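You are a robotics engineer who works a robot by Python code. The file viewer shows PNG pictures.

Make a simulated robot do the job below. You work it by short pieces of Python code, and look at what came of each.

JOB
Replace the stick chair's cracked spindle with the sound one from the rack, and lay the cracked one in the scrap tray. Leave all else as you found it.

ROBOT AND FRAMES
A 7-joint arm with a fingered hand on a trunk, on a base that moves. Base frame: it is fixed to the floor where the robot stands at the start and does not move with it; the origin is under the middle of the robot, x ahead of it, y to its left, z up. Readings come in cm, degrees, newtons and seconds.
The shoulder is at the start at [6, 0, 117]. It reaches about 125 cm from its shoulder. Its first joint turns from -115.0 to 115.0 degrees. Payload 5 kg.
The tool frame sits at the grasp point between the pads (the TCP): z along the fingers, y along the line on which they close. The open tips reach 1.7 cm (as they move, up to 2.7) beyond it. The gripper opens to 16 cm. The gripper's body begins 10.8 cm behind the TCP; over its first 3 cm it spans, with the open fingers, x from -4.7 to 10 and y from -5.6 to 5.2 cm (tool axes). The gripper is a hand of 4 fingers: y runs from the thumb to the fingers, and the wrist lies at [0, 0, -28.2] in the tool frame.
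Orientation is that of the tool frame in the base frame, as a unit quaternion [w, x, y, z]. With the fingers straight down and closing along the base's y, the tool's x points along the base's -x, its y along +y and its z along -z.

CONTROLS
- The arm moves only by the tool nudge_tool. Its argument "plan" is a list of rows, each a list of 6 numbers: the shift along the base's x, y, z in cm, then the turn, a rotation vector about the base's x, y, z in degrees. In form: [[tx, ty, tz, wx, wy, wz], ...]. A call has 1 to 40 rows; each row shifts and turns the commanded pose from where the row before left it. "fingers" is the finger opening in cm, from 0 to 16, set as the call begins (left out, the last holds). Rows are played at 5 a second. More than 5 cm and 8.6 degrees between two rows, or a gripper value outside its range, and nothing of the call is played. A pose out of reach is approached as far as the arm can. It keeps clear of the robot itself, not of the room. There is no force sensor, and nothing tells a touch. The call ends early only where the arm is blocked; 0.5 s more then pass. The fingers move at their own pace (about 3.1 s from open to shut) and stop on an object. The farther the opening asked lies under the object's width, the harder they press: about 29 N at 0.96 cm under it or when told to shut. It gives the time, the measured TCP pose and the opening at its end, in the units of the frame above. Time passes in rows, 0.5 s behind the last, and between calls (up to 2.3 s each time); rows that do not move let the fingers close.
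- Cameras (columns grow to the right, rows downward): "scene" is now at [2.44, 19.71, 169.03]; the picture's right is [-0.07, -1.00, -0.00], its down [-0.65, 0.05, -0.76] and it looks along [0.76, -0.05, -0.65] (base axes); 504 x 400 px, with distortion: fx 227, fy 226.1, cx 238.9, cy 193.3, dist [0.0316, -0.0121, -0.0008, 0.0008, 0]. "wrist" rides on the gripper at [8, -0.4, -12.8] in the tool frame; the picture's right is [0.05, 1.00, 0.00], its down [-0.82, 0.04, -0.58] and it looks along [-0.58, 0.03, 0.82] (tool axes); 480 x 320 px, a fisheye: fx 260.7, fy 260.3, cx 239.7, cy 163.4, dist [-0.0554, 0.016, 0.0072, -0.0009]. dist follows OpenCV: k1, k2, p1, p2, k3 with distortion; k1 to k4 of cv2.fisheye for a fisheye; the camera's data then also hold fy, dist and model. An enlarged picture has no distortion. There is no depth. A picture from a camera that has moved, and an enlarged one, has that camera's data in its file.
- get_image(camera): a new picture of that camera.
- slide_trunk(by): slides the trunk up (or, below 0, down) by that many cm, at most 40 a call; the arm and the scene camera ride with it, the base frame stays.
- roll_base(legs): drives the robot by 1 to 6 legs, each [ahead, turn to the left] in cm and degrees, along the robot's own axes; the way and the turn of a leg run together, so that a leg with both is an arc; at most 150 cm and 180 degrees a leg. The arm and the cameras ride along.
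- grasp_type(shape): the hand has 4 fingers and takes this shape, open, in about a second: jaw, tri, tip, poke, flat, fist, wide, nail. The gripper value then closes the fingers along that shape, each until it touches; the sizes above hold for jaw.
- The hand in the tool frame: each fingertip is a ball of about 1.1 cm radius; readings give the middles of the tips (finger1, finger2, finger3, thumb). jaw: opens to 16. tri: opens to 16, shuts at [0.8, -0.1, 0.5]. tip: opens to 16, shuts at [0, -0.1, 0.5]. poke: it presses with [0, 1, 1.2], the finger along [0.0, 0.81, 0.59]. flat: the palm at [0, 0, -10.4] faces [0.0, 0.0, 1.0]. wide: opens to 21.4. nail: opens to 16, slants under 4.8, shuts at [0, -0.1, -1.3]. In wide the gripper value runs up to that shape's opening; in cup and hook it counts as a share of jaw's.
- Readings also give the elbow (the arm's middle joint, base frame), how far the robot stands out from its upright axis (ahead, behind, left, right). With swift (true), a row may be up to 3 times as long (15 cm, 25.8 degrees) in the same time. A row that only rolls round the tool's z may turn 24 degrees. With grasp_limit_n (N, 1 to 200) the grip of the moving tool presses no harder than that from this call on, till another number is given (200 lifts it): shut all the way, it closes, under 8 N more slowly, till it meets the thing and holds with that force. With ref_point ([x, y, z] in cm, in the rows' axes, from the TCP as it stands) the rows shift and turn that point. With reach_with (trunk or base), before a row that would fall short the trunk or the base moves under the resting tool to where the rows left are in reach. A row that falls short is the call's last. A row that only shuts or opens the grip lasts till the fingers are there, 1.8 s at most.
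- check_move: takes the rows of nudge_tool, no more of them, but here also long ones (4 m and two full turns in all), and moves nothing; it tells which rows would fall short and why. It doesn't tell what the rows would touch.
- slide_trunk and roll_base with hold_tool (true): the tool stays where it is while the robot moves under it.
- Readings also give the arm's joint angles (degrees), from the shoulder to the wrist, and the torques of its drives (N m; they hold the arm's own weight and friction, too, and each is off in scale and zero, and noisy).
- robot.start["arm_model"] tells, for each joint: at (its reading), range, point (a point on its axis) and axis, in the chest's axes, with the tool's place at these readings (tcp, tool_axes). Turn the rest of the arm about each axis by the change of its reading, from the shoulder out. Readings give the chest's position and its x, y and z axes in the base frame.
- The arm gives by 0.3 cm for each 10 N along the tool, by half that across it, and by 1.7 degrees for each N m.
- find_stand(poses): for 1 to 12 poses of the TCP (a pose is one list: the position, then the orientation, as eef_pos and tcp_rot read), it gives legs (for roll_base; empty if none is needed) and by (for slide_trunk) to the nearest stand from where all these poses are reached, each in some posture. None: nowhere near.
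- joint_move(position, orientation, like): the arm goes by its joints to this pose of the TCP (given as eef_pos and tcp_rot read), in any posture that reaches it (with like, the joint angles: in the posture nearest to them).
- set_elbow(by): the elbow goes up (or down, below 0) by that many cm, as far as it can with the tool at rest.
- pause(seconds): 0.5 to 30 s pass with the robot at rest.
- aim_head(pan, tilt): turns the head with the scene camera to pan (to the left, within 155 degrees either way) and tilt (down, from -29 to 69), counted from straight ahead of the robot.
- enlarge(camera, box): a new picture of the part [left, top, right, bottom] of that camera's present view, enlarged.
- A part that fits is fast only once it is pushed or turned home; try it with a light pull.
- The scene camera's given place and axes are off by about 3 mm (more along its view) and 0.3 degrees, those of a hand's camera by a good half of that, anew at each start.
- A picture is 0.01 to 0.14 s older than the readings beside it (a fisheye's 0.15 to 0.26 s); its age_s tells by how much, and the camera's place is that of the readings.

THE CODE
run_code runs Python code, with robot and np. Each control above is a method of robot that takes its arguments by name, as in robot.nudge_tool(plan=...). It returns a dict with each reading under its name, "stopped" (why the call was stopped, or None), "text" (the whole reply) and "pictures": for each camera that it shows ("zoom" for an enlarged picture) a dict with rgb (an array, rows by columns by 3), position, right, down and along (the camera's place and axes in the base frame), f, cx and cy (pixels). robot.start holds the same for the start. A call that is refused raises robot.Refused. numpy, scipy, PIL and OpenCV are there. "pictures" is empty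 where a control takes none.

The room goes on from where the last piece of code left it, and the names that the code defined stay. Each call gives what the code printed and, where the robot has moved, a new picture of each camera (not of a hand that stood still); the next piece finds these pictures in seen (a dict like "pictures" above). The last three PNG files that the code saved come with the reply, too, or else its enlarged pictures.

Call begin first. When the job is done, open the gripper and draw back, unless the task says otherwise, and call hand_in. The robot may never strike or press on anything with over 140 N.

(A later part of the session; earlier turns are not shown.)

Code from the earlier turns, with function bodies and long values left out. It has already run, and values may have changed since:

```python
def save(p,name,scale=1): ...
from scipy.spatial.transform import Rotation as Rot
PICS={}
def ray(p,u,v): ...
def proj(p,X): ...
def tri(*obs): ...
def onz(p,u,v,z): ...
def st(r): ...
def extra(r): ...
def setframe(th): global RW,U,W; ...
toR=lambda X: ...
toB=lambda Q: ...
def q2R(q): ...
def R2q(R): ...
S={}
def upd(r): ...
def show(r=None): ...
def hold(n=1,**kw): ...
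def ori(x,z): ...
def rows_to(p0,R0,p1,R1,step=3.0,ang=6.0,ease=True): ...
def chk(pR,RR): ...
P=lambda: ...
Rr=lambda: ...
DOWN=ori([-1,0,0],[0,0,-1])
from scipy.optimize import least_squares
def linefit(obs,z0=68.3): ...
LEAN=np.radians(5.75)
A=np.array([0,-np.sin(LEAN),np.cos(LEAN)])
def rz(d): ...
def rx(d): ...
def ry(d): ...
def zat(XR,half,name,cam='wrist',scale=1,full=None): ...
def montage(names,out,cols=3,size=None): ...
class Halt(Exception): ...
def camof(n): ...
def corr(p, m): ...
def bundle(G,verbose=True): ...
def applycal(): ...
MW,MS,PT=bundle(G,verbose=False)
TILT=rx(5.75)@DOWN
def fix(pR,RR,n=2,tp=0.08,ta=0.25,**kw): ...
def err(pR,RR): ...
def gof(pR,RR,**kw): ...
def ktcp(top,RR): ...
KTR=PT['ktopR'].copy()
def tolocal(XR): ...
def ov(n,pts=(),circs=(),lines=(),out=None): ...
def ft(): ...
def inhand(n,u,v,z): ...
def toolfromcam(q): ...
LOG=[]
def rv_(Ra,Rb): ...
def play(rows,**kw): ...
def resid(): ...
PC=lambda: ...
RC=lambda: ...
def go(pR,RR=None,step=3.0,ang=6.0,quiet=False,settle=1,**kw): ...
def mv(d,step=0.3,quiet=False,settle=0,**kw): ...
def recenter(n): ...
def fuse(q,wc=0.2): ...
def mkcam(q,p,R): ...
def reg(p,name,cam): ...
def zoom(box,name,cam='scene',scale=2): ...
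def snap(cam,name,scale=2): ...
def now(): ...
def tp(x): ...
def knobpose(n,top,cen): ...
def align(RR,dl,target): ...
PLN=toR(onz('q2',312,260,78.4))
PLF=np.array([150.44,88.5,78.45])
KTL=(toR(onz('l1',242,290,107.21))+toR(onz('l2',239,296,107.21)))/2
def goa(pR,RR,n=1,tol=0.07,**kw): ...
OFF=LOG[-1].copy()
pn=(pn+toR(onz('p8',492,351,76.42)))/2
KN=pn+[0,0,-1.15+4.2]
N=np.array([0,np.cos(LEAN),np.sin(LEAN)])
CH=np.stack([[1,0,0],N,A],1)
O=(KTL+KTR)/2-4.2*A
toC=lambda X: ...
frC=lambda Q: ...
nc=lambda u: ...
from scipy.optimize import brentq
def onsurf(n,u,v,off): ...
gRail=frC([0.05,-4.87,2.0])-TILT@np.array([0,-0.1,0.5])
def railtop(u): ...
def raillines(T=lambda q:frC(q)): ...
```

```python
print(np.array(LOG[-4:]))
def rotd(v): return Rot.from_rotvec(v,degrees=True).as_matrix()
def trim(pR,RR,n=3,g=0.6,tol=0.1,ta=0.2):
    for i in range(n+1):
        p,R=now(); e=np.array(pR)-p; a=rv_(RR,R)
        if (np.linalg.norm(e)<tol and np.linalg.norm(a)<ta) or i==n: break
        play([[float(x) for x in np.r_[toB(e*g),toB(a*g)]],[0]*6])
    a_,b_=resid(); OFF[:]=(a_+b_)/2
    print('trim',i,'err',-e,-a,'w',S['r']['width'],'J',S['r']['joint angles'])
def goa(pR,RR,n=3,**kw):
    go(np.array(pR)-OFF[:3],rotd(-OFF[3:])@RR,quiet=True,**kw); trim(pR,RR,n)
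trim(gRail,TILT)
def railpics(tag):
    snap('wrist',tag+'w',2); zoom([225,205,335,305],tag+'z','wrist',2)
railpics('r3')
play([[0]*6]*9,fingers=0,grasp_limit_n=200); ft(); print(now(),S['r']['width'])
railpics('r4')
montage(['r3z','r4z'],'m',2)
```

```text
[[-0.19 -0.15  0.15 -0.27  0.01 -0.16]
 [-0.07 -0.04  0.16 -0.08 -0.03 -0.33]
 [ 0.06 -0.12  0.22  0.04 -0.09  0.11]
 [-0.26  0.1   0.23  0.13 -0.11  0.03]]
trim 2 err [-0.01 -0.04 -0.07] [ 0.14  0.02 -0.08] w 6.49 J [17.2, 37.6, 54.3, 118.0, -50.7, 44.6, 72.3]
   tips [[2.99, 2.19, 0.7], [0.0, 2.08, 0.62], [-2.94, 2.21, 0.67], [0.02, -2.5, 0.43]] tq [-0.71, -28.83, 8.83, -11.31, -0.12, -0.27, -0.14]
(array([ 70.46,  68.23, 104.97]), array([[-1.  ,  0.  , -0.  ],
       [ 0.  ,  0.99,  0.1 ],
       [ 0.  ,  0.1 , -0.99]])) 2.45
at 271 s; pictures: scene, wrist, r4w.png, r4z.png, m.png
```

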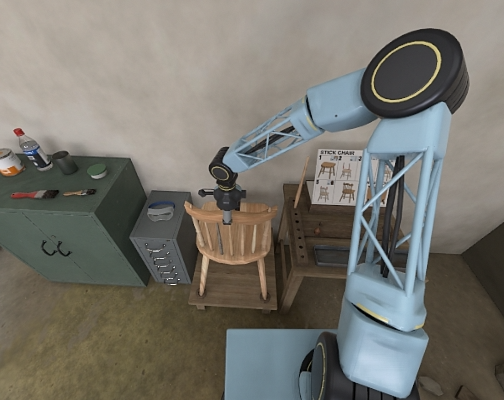

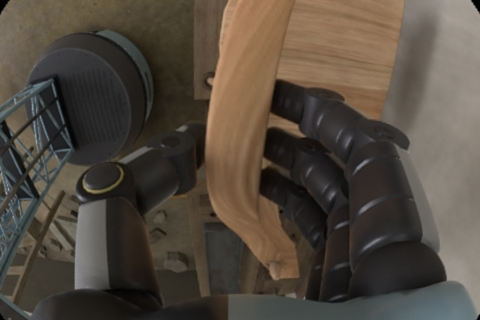

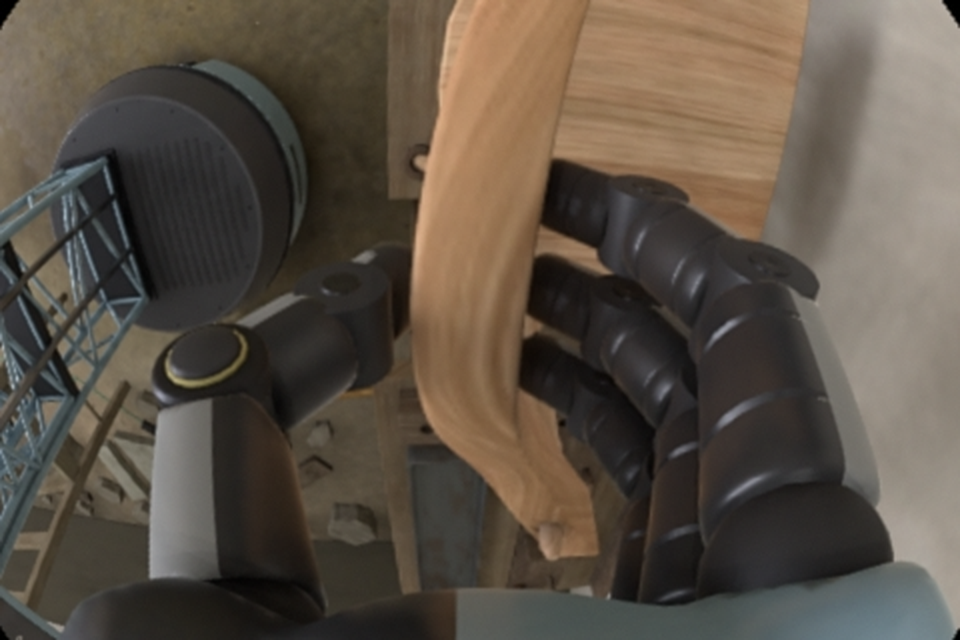

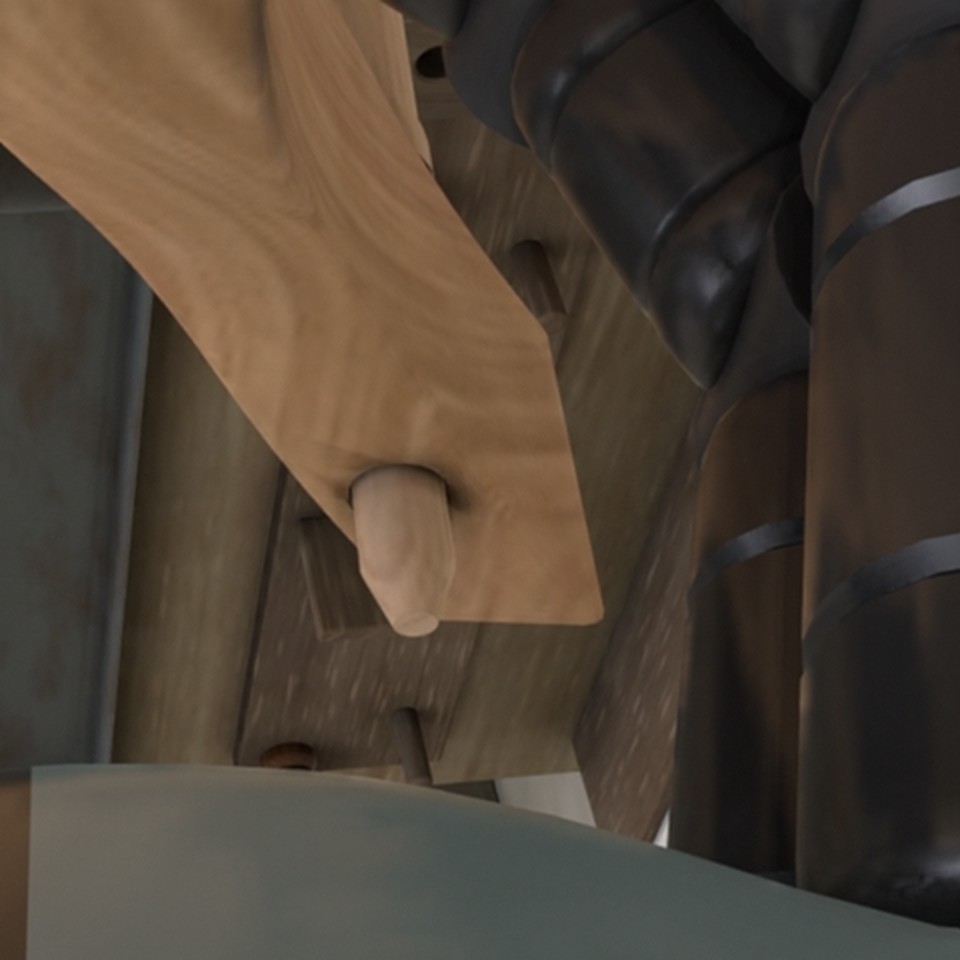

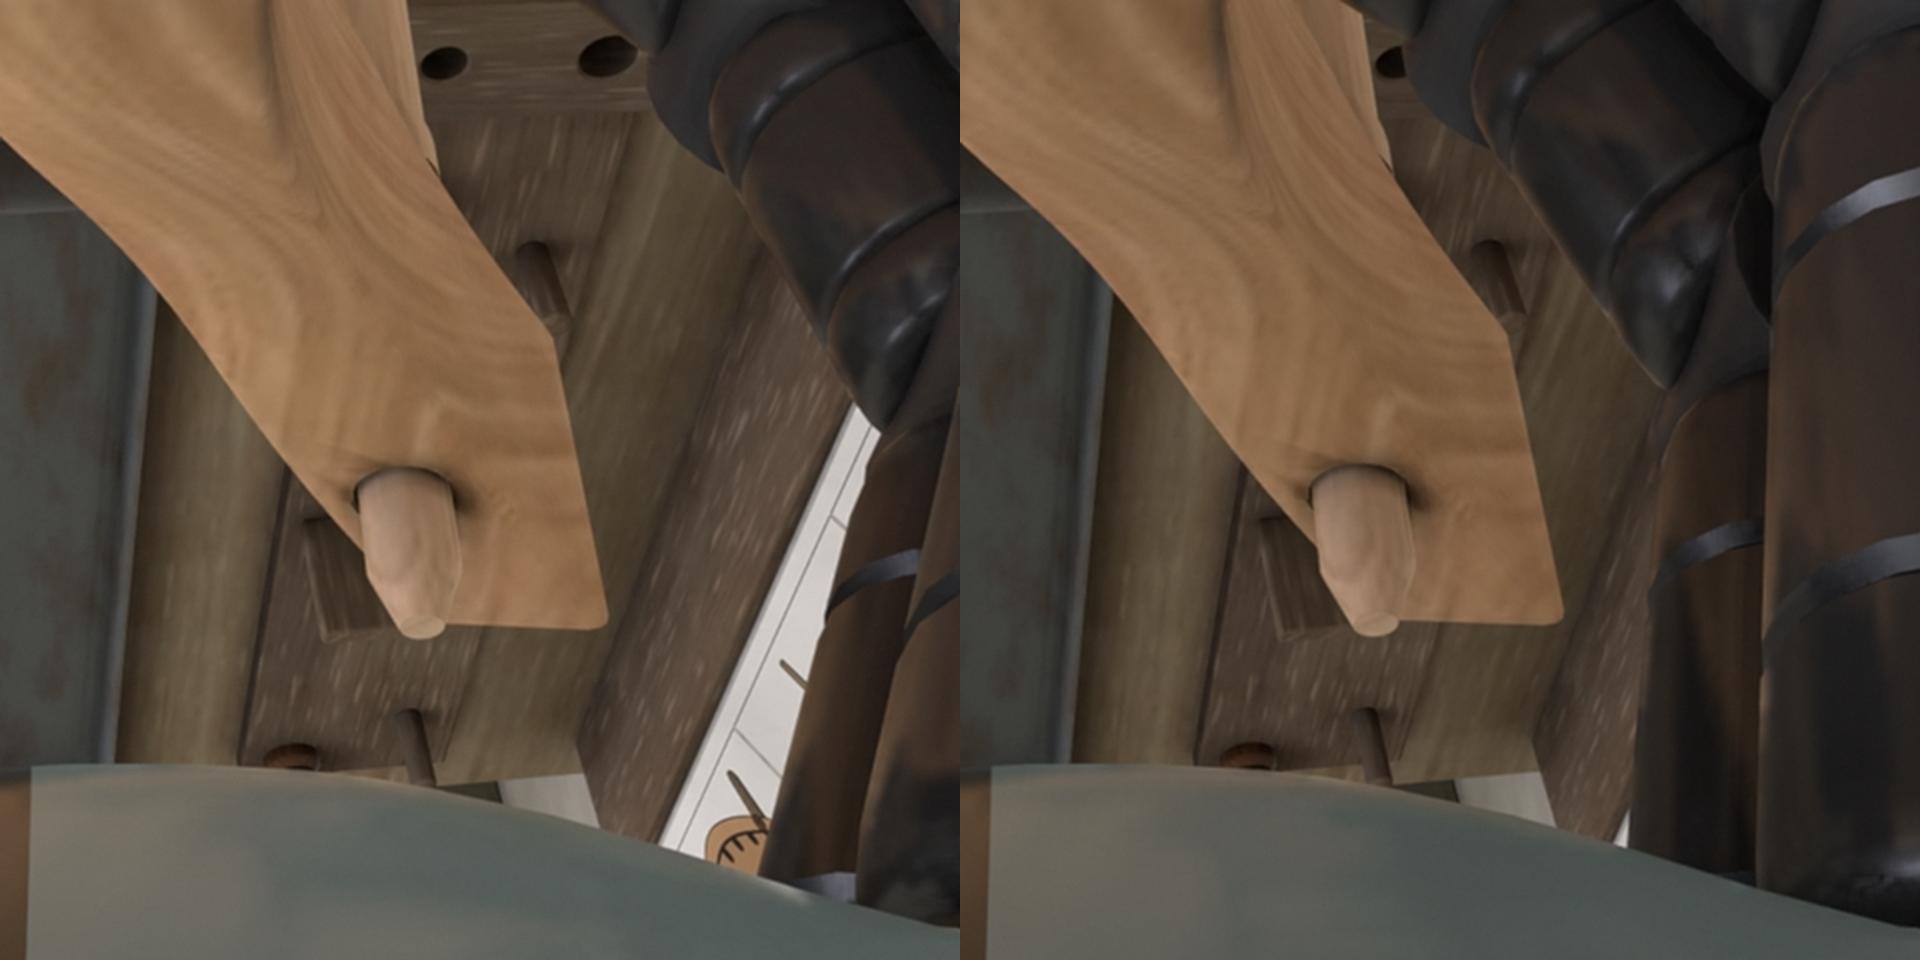

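```python
RAIL0=now(); CM0=(PC().copy(),RC().copy()); r0=(lambda ab:(ab[0]+ab[1])/2)(resid())
for i in range(7):
    e=mv(0.3*A,step=0.15,quiet=True)-r0
    print(i,'lag',e[:3]@CH,e[3:],S['r']['joint torques'])
    if e[:3]@A<-1.1: break
ft()
railpics('r5')
zat([70.4,71,100],55,'r5s',cam='scene',scale=2)
```

```text
0 lag [-0.1   0.12 -0.23] [-0.09 -0.01 -0.  ] [-0.16, -30.85, 9.82, -13.29, -0.18, -0.2, -0.24]
1 lag [-0.13  0.11 -0.28] [-0.18 -0.02  0.05] [-2.26, -30.56, 8.86, -12.01, 0.05, -0.3, -0.09]
2 lag [-0.07  0.08 -0.32] [-0.07 -0.01  0.03] [-0.94, -30.08, 10.01, -10.89, 0.01, 0.09, -0.19]
3 lag [-0.06  0.13 -0.3 ] [-0.13 -0.01  0.02] [-0.34, -31.43, 9.14, -11.07, 0.23, 0.0, -0.09]
4 lag [ 0.03 -0.03 -0.33] [-0.13  0.02 -0.01] [-0.48, -30.0, 9.86, -11.29, 0.22, -0.11, -0.23]
5 lag [-0.07 -0.07 -0.23] [-0.08 -0.04  0.04] [-1.29, -29.63, 9.06, -11.92, 0.21, -0.05, -0.14]
6 lag [-0.04  0.03 -0.24] [-0.12 -0.12  0.02] [-0.28, -29.49, 9.54, -13.0, -0.05, -0.04, -0.15]
   tips [[2.97, 2.23, 0.72], [0.0, 2.08, 0.62], [-2.94, 2.21, 0.67], [0.02, -2.5, 0.43]] tq [-0.28, -29.49, 9.54, -13.0, -0.05, -0.04, -0.15]
at 277 s; pictures: scene, wrist, r5w.png, r5z.png, r5s.png
```

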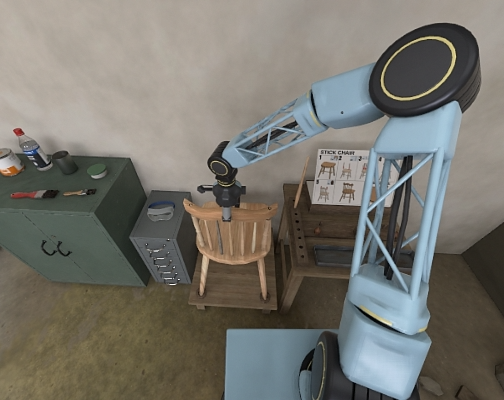

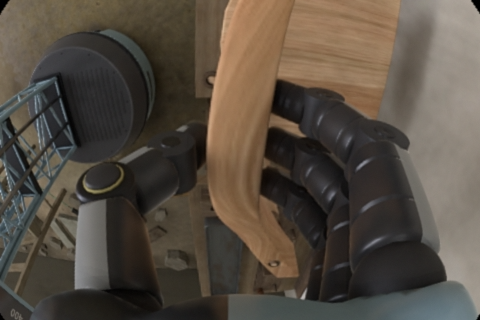

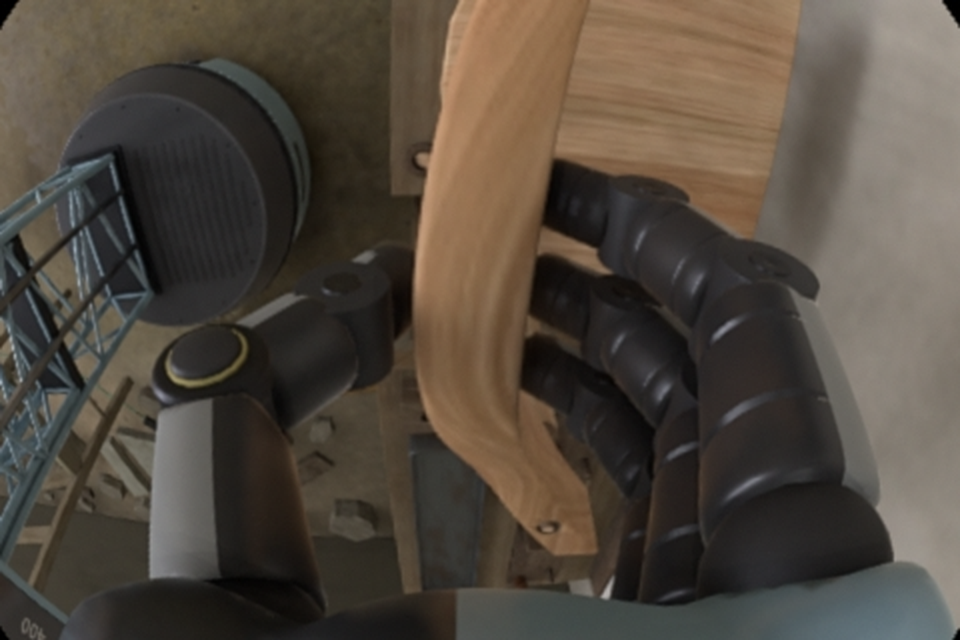

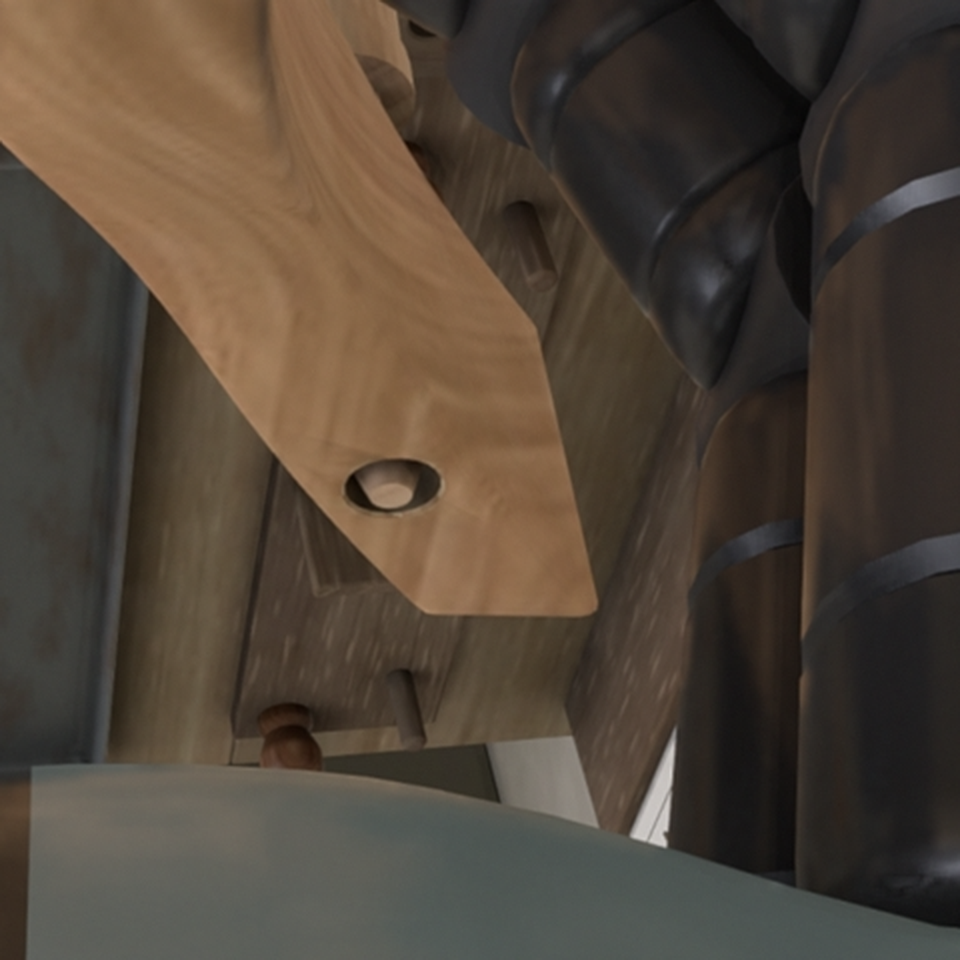

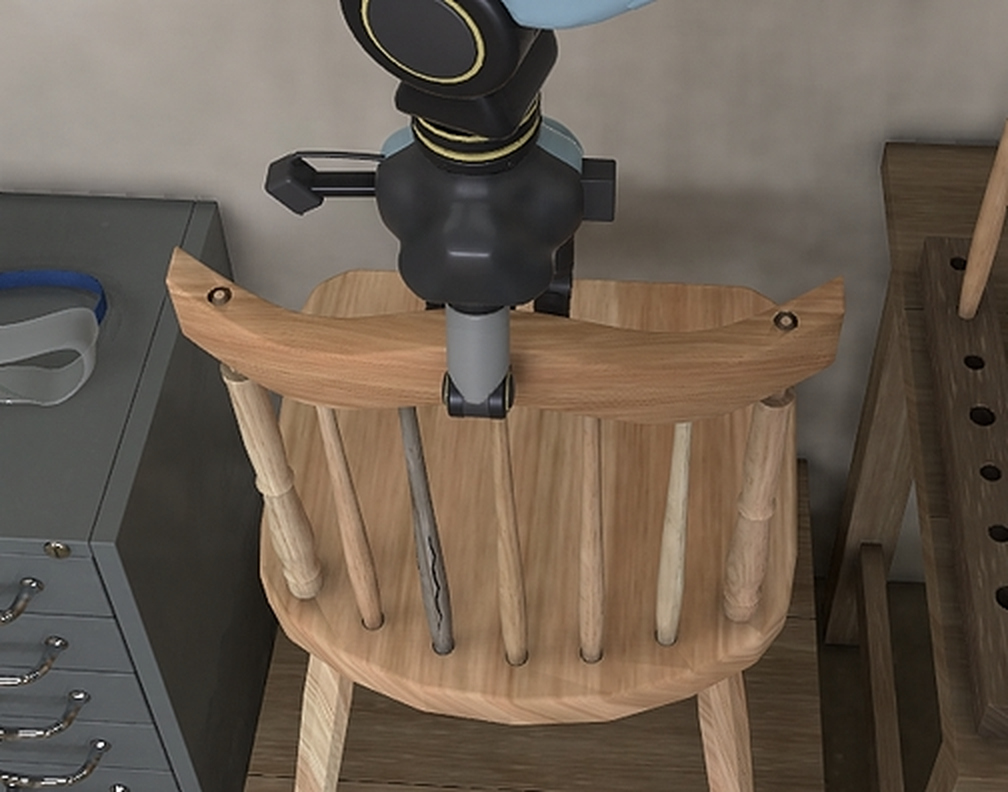

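```python
for i in range(8):
    e=mv(0.75*A,step=0.25,quiet=True)-r0
    print(i,'lag',e[:3]@CH,e[3:],S['r']['joint torques'])
    if e[:3]@A<-0.9: break
    if i==2: zat([70.4,71,100],55,'r6s',cam='scene',scale=2)
ft()
zoom([225,205,335,305],'r7z','wrist',2)
zat([70.4,71,100],55,'r7s',cam='scene',scale=2)
```

```text
0 lag [-0.02  0.1  -0.09] [-0.12 -0.06  0.02] [0.41, -29.89, 9.26, -12.16, -0.09, -0.22, -0.22]
1 lag [-0.06  0.12  0.01] [-0.14 -0.05 -0.01] [-0.85, -29.99, 7.9, -12.7, -0.25, -0.17, -0.06]
2 lag [-0.04 -0.07 -0.08] [-0.12 -0.07 -0.02] [-0.7, -29.01, 9.3, -12.74, -0.08, -0.38, -0.12]
3 lag [-0.06 -0.03 -0.09] [-0.07 -0.08  0.11] [-0.44, -28.41, 8.89, -12.77, -0.16, -0.4, -0.01]
4 lag [-0.16 -0.08 -0.1 ] [-0.22 -0.15  0.05] [-0.28, -27.45, 9.45, -13.35, -0.09, -0.36, -0.17]
5 lag [-0.08  0.04 -0.09] [-0.21 -0.06 -0.02] [-0.82, -26.72, 8.9, -14.14, -0.29, -0.3, -0.12]
6 lag [-0.1   0.07 -0.09] [-0.24 -0.07 -0.01] [-1.14, -27.79, 8.76, -13.54, -0.29, -0.35, -0.11]
7 lag [-0.02  0.28 -0.06] [-0.18 -0.04  0.01] [-0.22, -27.03, 8.68, -14.83, -0.34, -0.1, -0.1]
   tips [[2.97, 2.23, 0.72], [0.0, 2.08, 0.62], [-2.97, 2.17, 0.6], [0.02, -2.5, 0.43]] tq [-0.22, -27.03, 8.68, -14.83, -0.34, -0.1, -0.1]
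at 285 s; pictures: scene, wrist, r6s.png, r7z.png, r7s.png
```

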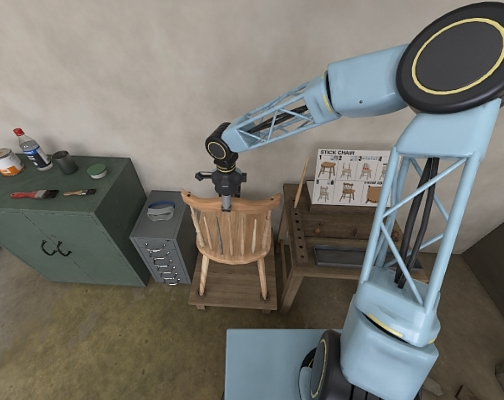

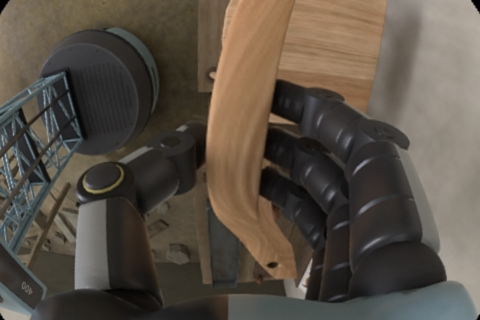

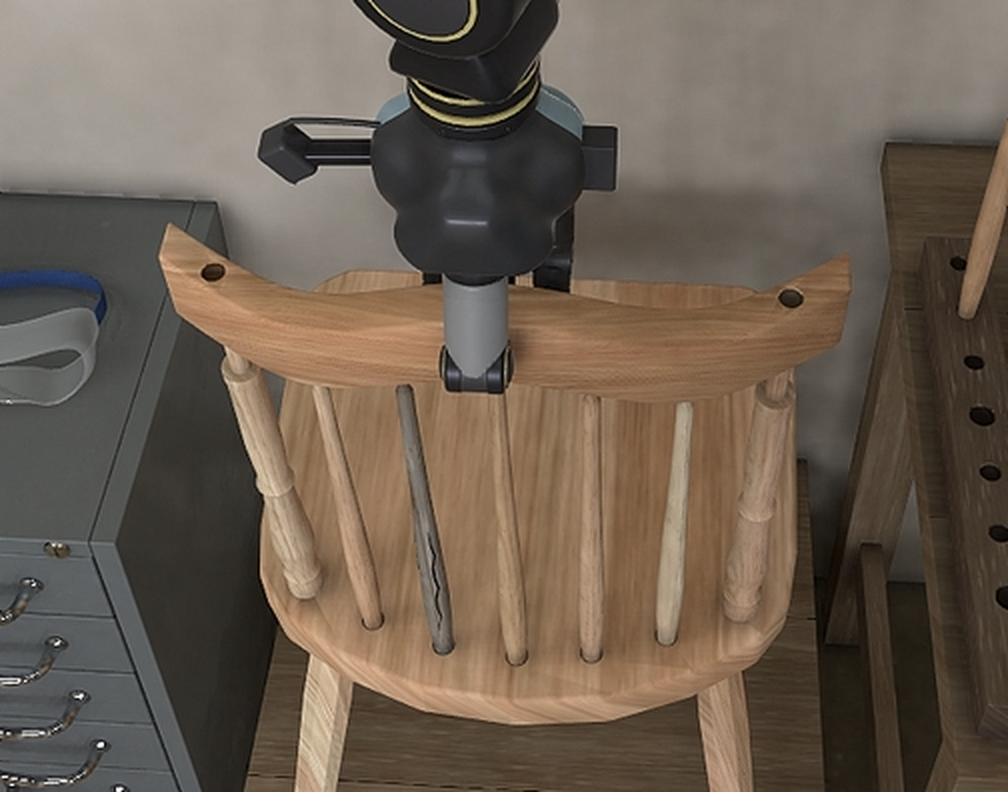

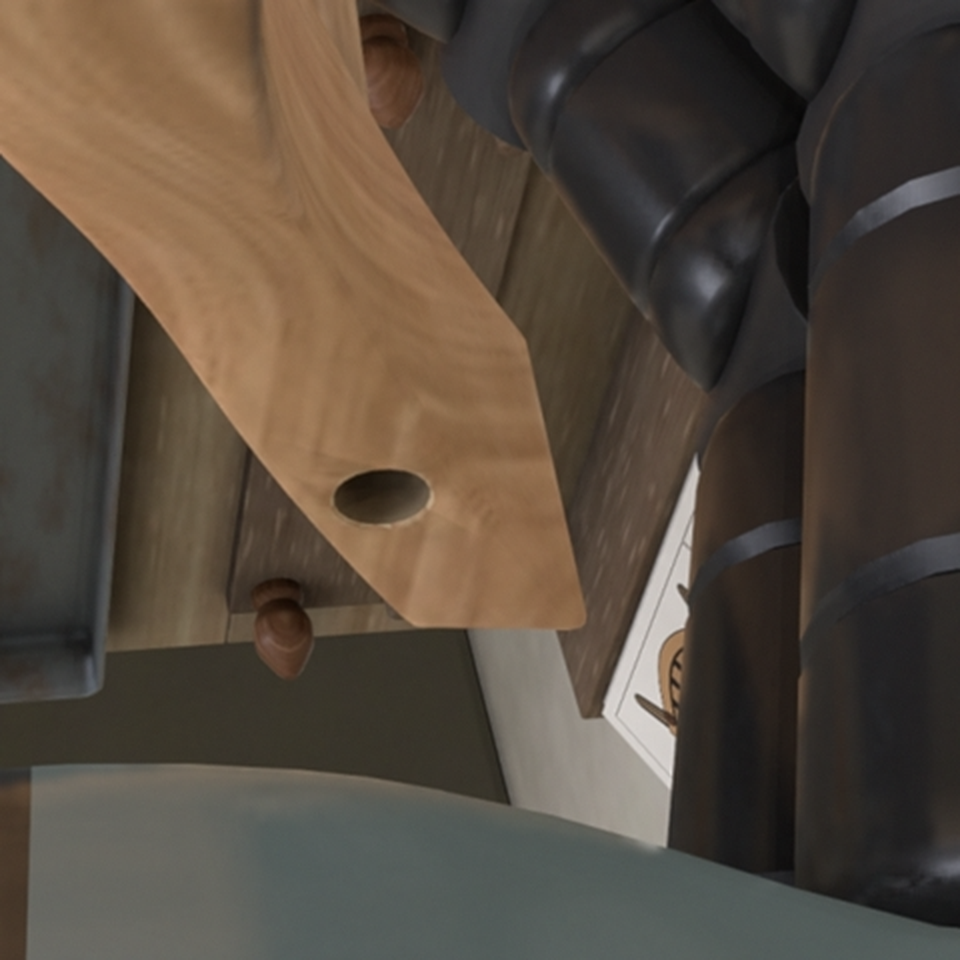

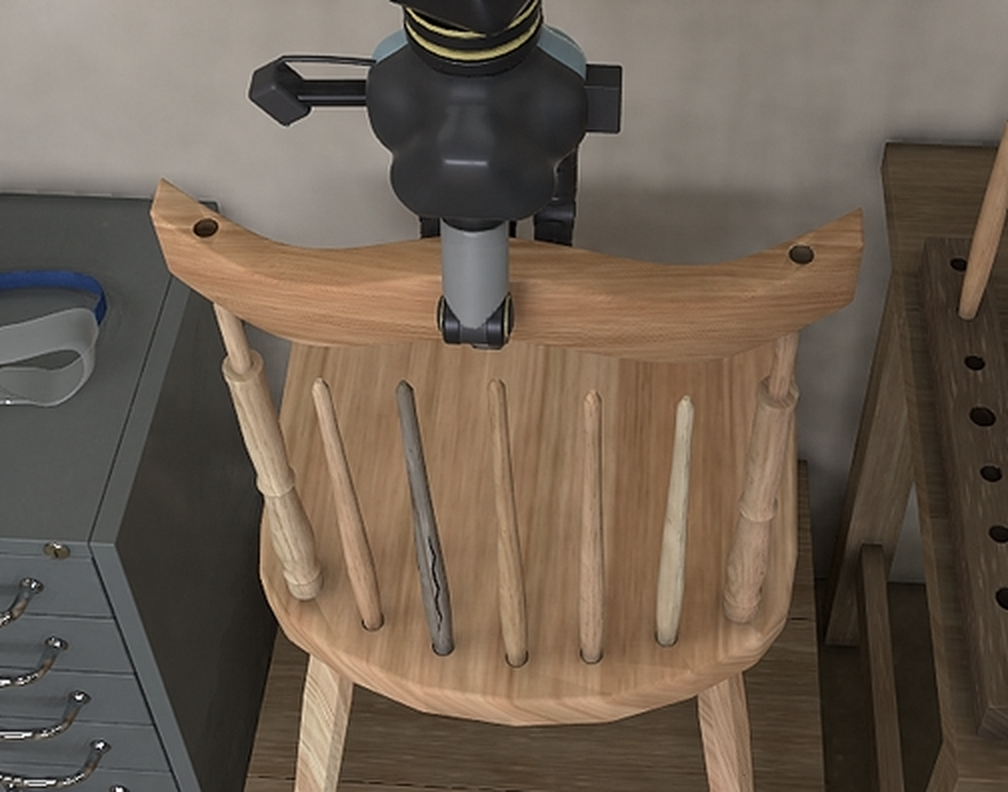

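```python
# rail pose in the tool frame at the grasp (rail frame = chair frame at rest)
p0,R0=RAIL0
RH0=(R0.T@(O-p0),R0.T@CH)
def camray_tool(n,u,v):
    c,d=ray(n,u,v); p,R=PICS[n]['tcp']; return R.T@(c-p),R.T@d
model={'hole':[16.48,0,-0.1],'ft':[19.85,3.66,-0.3],'fb':[19.85,3.66,-5.35]}
ref={'hole':(398,494),'ft':(603,615),'fb':(549,337)}
RM={}
for k in model:
    X=RH0[0]+RH0[1]@np.array(model[k]); c,d=camray_tool('r4z',*ref[k]); Y=c+d*((X-c)@d); RM[k]=RH0[1].T@(Y-RH0[0]); print(k,RM[k])
GP=np.array([0,-0.1,0.5])
def railfit(n,marks,scene=(),sig=(0.15,0.05,0.15,4,3,1.0)):
    def pose(x):
        Rd=rotd(x[3:]); return GP+x[:3]+Rd@(RH0[0]-GP),Rd@RH0[1]
    def res(x):
        t,R=pose(x); o=list(x/np.array(sig))
        for k,uv in marks.items():
            c,d=camray_tool(n,*uv); X=t+R@RM[k]; o+=list(np.cross(X-c,d)/0.025)
        for (sn,u,v,q,tcp) in scene:
            c,d=ray(sn,u,v); X=toB(tcp[0]+tcp[1]@(t+R@np.array(q))); o+=list(np.cross(X-c,d)/0.12)
        return o
    s=least_squares(res,np.zeros(6)); print('railfit',s.x,'cost',round(s.cost,1)); return pose(s.x)
RH=railfit('r7z',{'hole':(381,497),'ft':(585,621),'fb':(526,343)})
def railtcp(Op,Rp,RH):   # tool pose that puts the rail frame at (Op,Rp)
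    R=Rp@RH[1].T; return np.array(Op)-R@RH[0],R
OP=(PLN+PLF)/2; OP[2]=75.25+5.2
mv(3*A,step=1,quiet=True)
pT,RT=railtcp(OP+[0,0,6],np.eye(3),RH); print(pT)
go([pT[0],70,116],RT,step=4,quiet=True)
go([pT[0],80,98],RT,step=4,quiet=True)
goa(pT,RT,n=2)
zoom([225,205,335,305],'r8z','wrist',2)
zat([134,86,82],58,'r8s',cam='scene',scale=2); T8=now()
```

```text
hole [16.46 -0.02 -0.15]
ft [19.84  3.61 -0.34]
fb [19.83  3.73 -5.34]
railfit [ 0.1  -0.01  0.07  1.07 -0.83  0.71] cost 1.3
[134.06  83.71  88.95]
trim 2 err [-0.07  0.03 -0.01] [-0.12  0.11 -0.16] w 2.41 J [62.3, 67.0, 50.0, 85.2, -57.3, 54.8, 7.1]
at 296 s; pictures: scene, wrist, r8z.png, r8s.png
```

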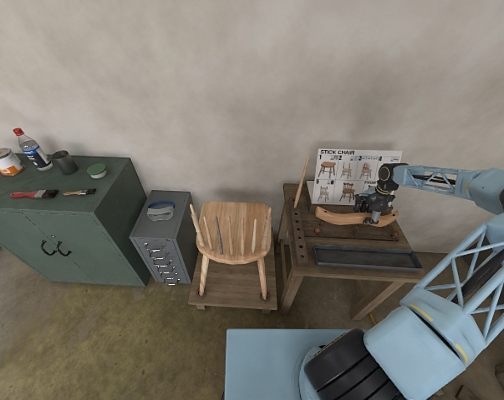

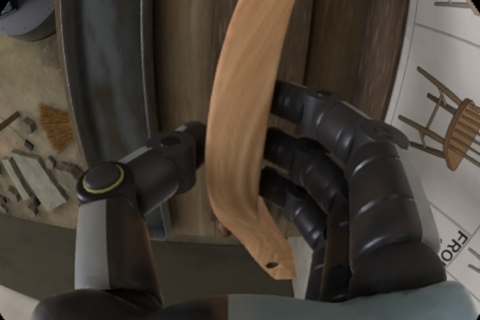

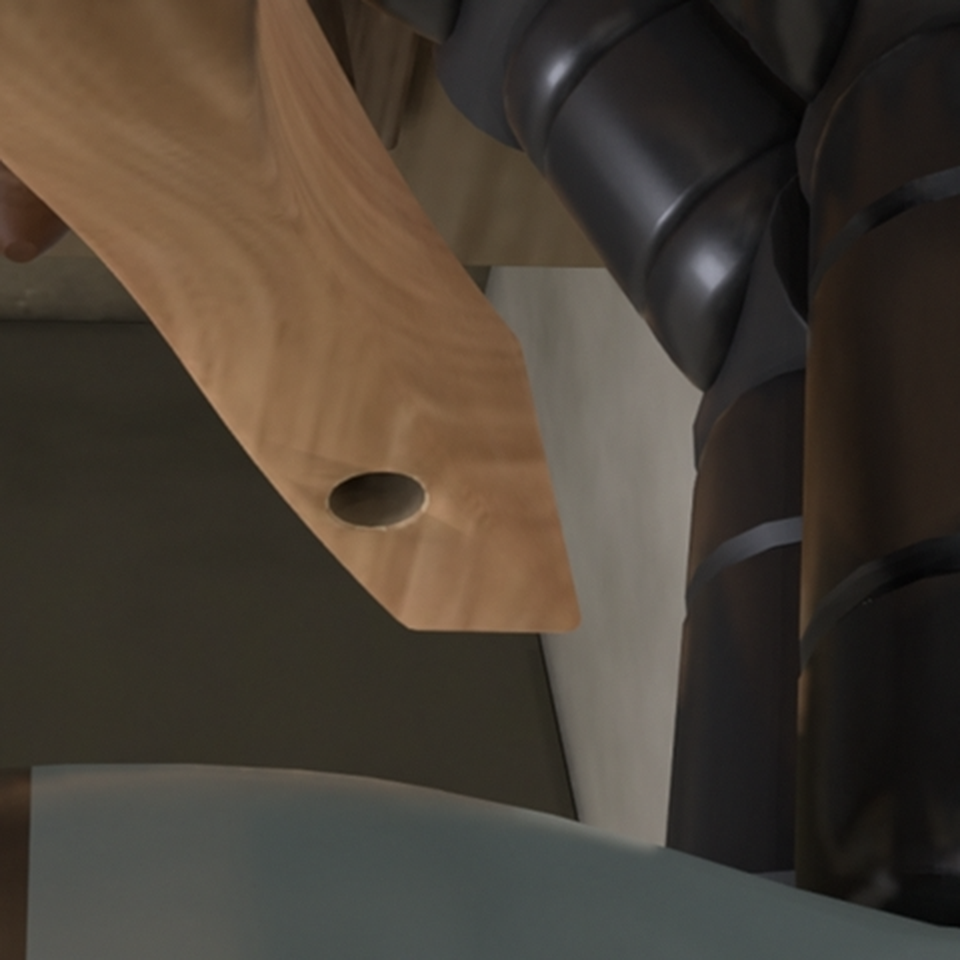

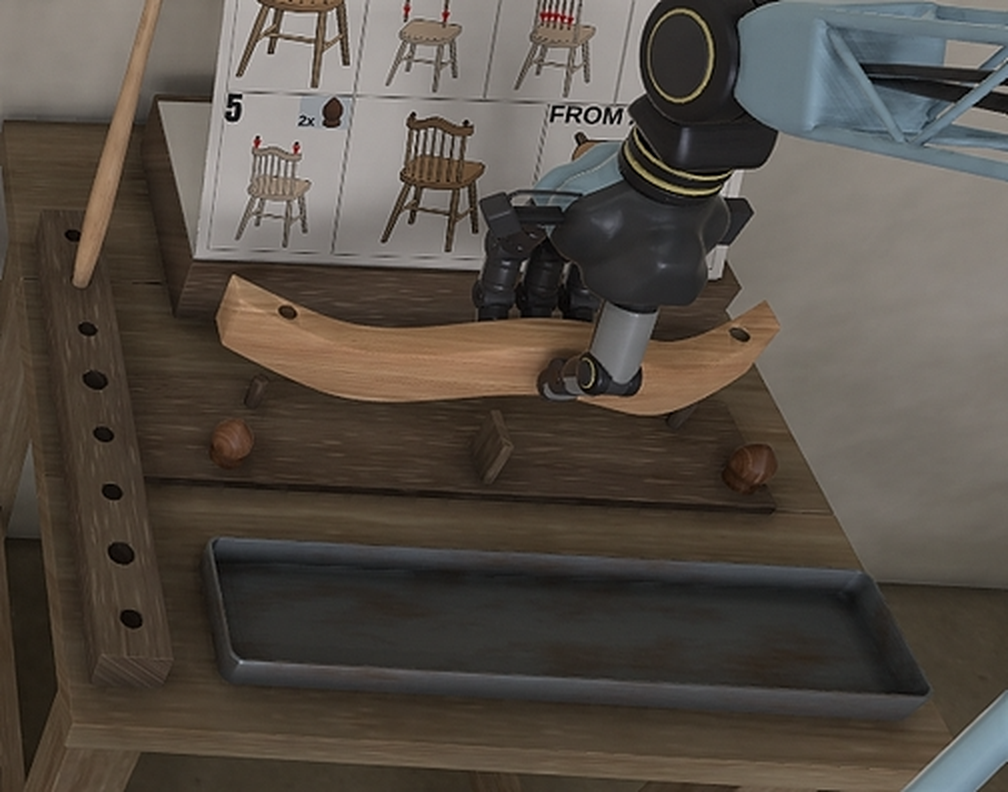

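```python
RH=railfit('r8z',{'hole':(377,500),'ft':(580,626),'fb':(521,345)})
pT,RT=railtcp(OP+[0,0,3.7],np.eye(3),RH)
goa(pT,RT,n=2,step=1)
def railnow():
    p,R=now(); return p+R@RH[0],R@RH[1]
Op,Rp=railnow(); print(Op,rv_(Rp,np.eye(3)))
for nm,s,pp in (('r9l',-1,PLN),('r9r',1,PLF)):
    zat(pp+[0,0,2],14,nm,cam='scene',scale=2)
    ov(nm,[pp],[(Op+Rp@[s*16.48,0,-0.15],Rp[:,2],0.66),(pp-[0,0,3.15],[0,0,1],0.6)],raillines(lambda q:Op+Rp@np.array(q)))
```

```text
railfit [ 0.13 -0.    0.01  1.12 -0.84  0.97] cost 2.7
trim 2 err [ 0.05 -0.09  0.11] [0.07 0.18 0.03] w 2.41 J [62.0, 68.8, 49.1, 84.7, -58.4, 53.4, 6.9]
[133.95  88.42  84.26] [0.07 0.18 0.03]
at 299 s; pictures: scene, wrist, r9l.png, r9r.png
```

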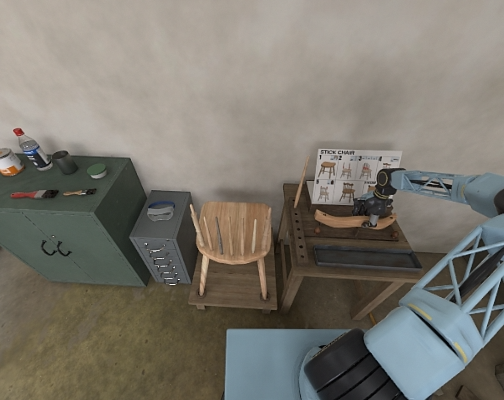

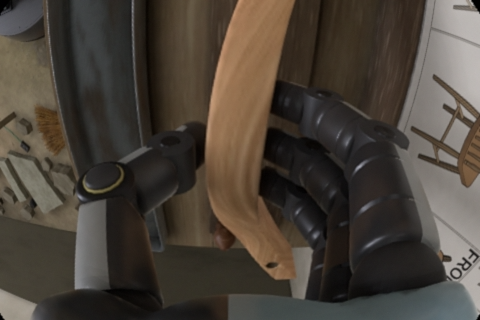

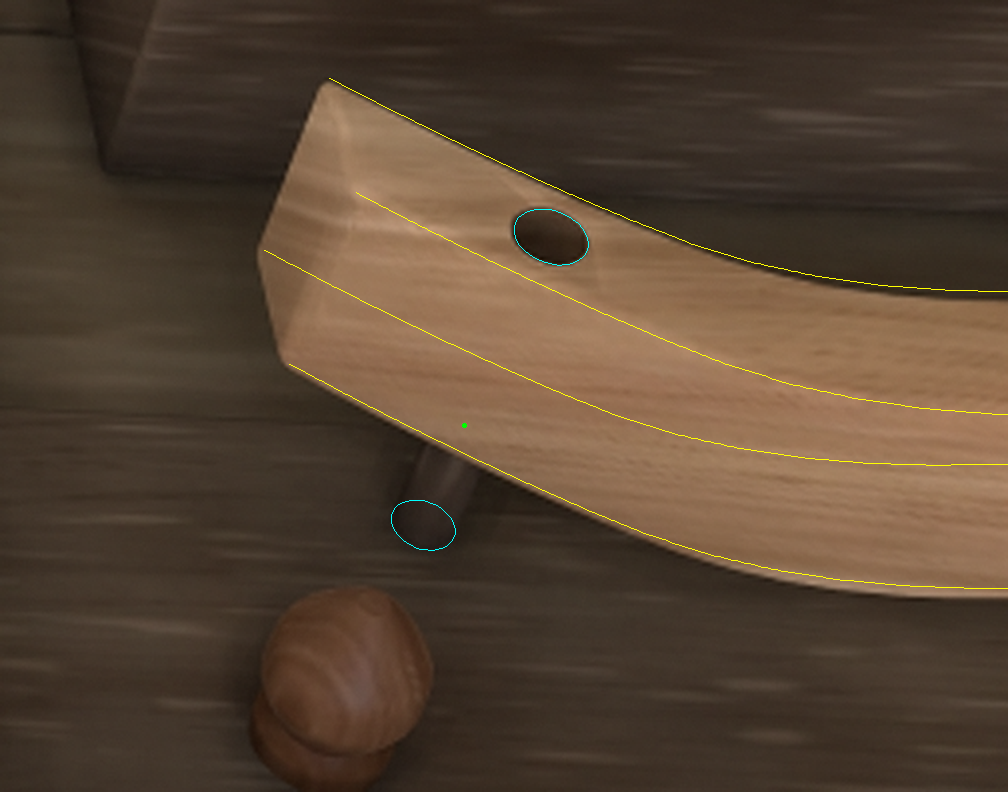

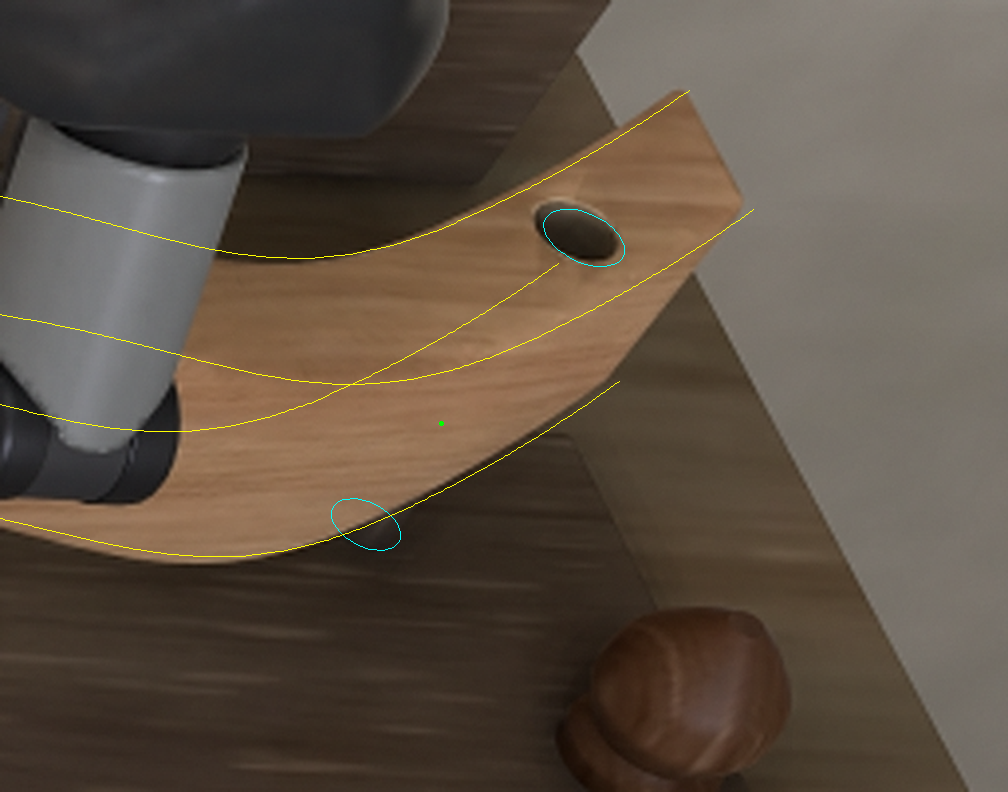

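```python
mv([0,0.06,0],quiet=True)
r0=(lambda ab:(ab[0]+ab[1])/2)(resid())
for i in range(10):
    e=mv([0,0,-0.4],step=0.2,quiet=True)-r0
    print(i,'lag',e[:3],e[3:],'h',round(railnow()[0][2]-OP[2],2),S['r']['joint torques'])
    if e[2]>0.3: break
zoom([225,205,335,305],'r10z','wrist',1)
zat([134,86,80],58,'r10s',cam='scene',scale=2)
```

```text
0 lag [-0.01 -0.11 -0.02] [-0.05  0.01 -0.  ] h 3.25 [-0.56, -48.05, 13.41, -9.61, -0.1, -0.4, -0.12]
1 lag [-0.05 -0.08  0.05] [-0.   -0.02  0.04] h 2.93 [-1.26, -47.54, 13.6, -9.63, 0.06, -0.42, -0.2]
2 lag [-0.04 -0.02  0.13] [-0.17  0.04 -0.04] h 2.59 [-0.75, -47.71, 14.41, -8.64, 0.15, -0.38, -0.19]
3 lag [-0.08 -0.04 -0.01] [-0.02  0.06  0.04] h 2.07 [-1.18, -48.59, 15.13, -8.55, -0.11, -0.49, -0.07]
4 lag [-0.07 -0.05  0.04] [0.06 0.01 0.04] h 1.72 [-1.25, -46.98, 14.79, -9.39, 0.06, -0.38, -0.2]
5 lag [-0.04 -0.2   0.03] [ 0.08  0.05 -0.04] h 1.32 [0.03, -48.42, 14.61, -8.56, 0.07, -0.36, -0.15]
6 lag [-0.05  0.01  0.04] [ 0.01  0.07 -0.02] h 0.92 [-1.13, -48.85, 14.27, -9.19, -0.16, -0.28, -0.04]
7 lag [-0.02 -0.02  0.09] [-0.02 -0.04 -0.05] h 0.57 [-0.93, -48.87, 14.51, -9.17, 0.06, -0.43, -0.12]
8 lag [-0.1  -0.03  0.28] [-0.05  0.   -0.03] h 0.36 [-0.46, -45.47, 12.28, -9.15, -0.3, -0.77, -0.17]
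9 lag [-0.09 -0.11  0.65] [ 0.22 -0.08 -0.02] h 0.35 [-1.44, -40.78, 9.44, -6.92, -0.39, -0.75, -0.09]
at 307 s; pictures: scene, wrist, r10z.png, r10s.png
```

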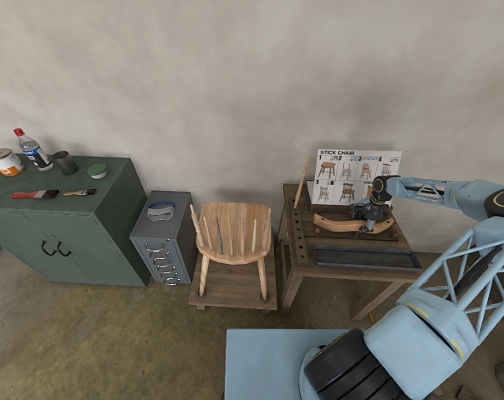

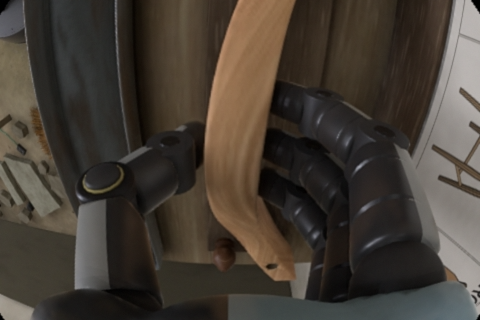

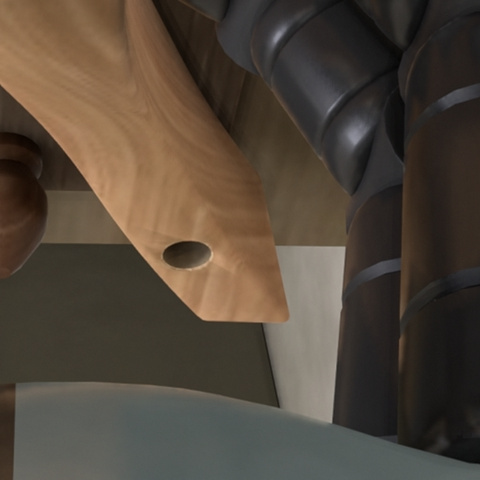

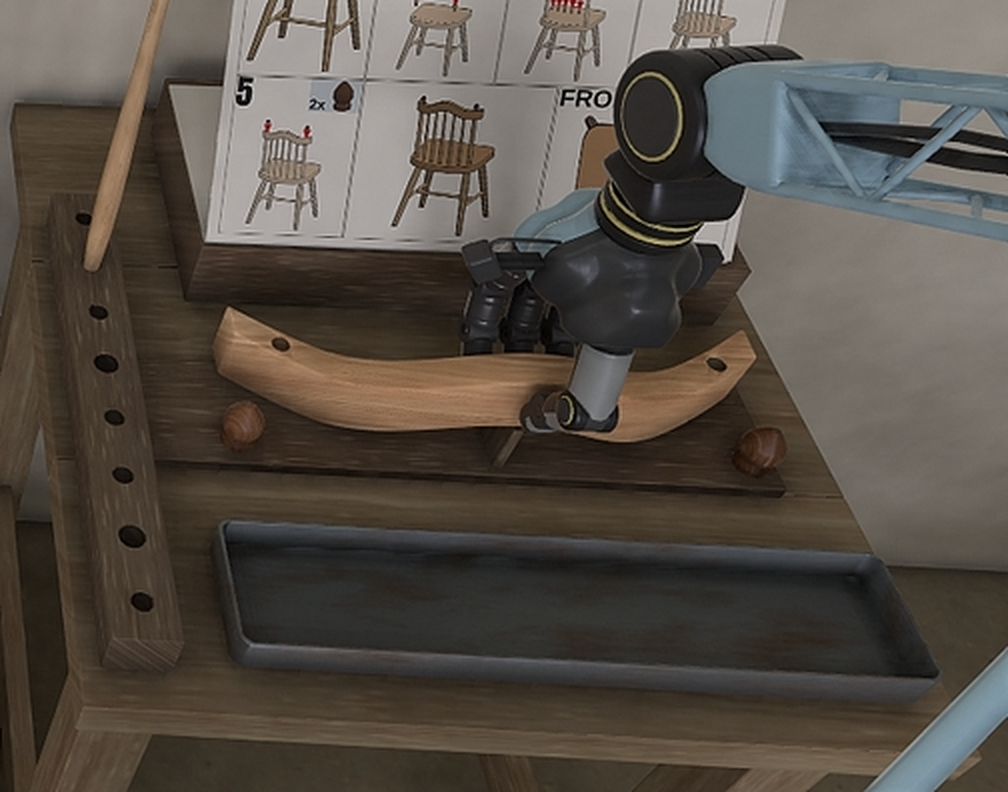

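```python
mv([0,0,0.5],step=0.25)
PARK=now(); print(PARK[0])
play([[0]*6]*6,fingers=6.5)
zoom([225,205,335,305],'r11z','wrist',1); PARKOPEN=now()
mv([0,0,7],step=1.4)
go([130,76,105],DOWN,step=4,quiet=True)
go([112,66,120],DOWN,step=4,quiet=True)
zat([134,86,80],58,'r11s',cam='scene',scale=1)
zat([70.4,72,86],46,'t0',cam='scene',scale=2)
montage(['r11z','r11s'],'m',2)
```

```text
at [134.3   83.76  83.  ] res [-0.08 -0.02  0.31 -0.11  0.09 -0.05] tq [-1.27, -45.83, 13.46, -9.13, -0.07, -0.41, -0.15] w 2.39
[134.22  83.75  83.32]
at [134.3   83.76  90.  ] res [-0.06 -0.14  0.08  0.02  0.1   0.04] tq [-0.41, -45.14, 12.79, -8.43, 0.13, -0.25, -0.1] w 6.49
at 316 s; pictures: scene, wrist, r11s.png, t0.png, m.png
```

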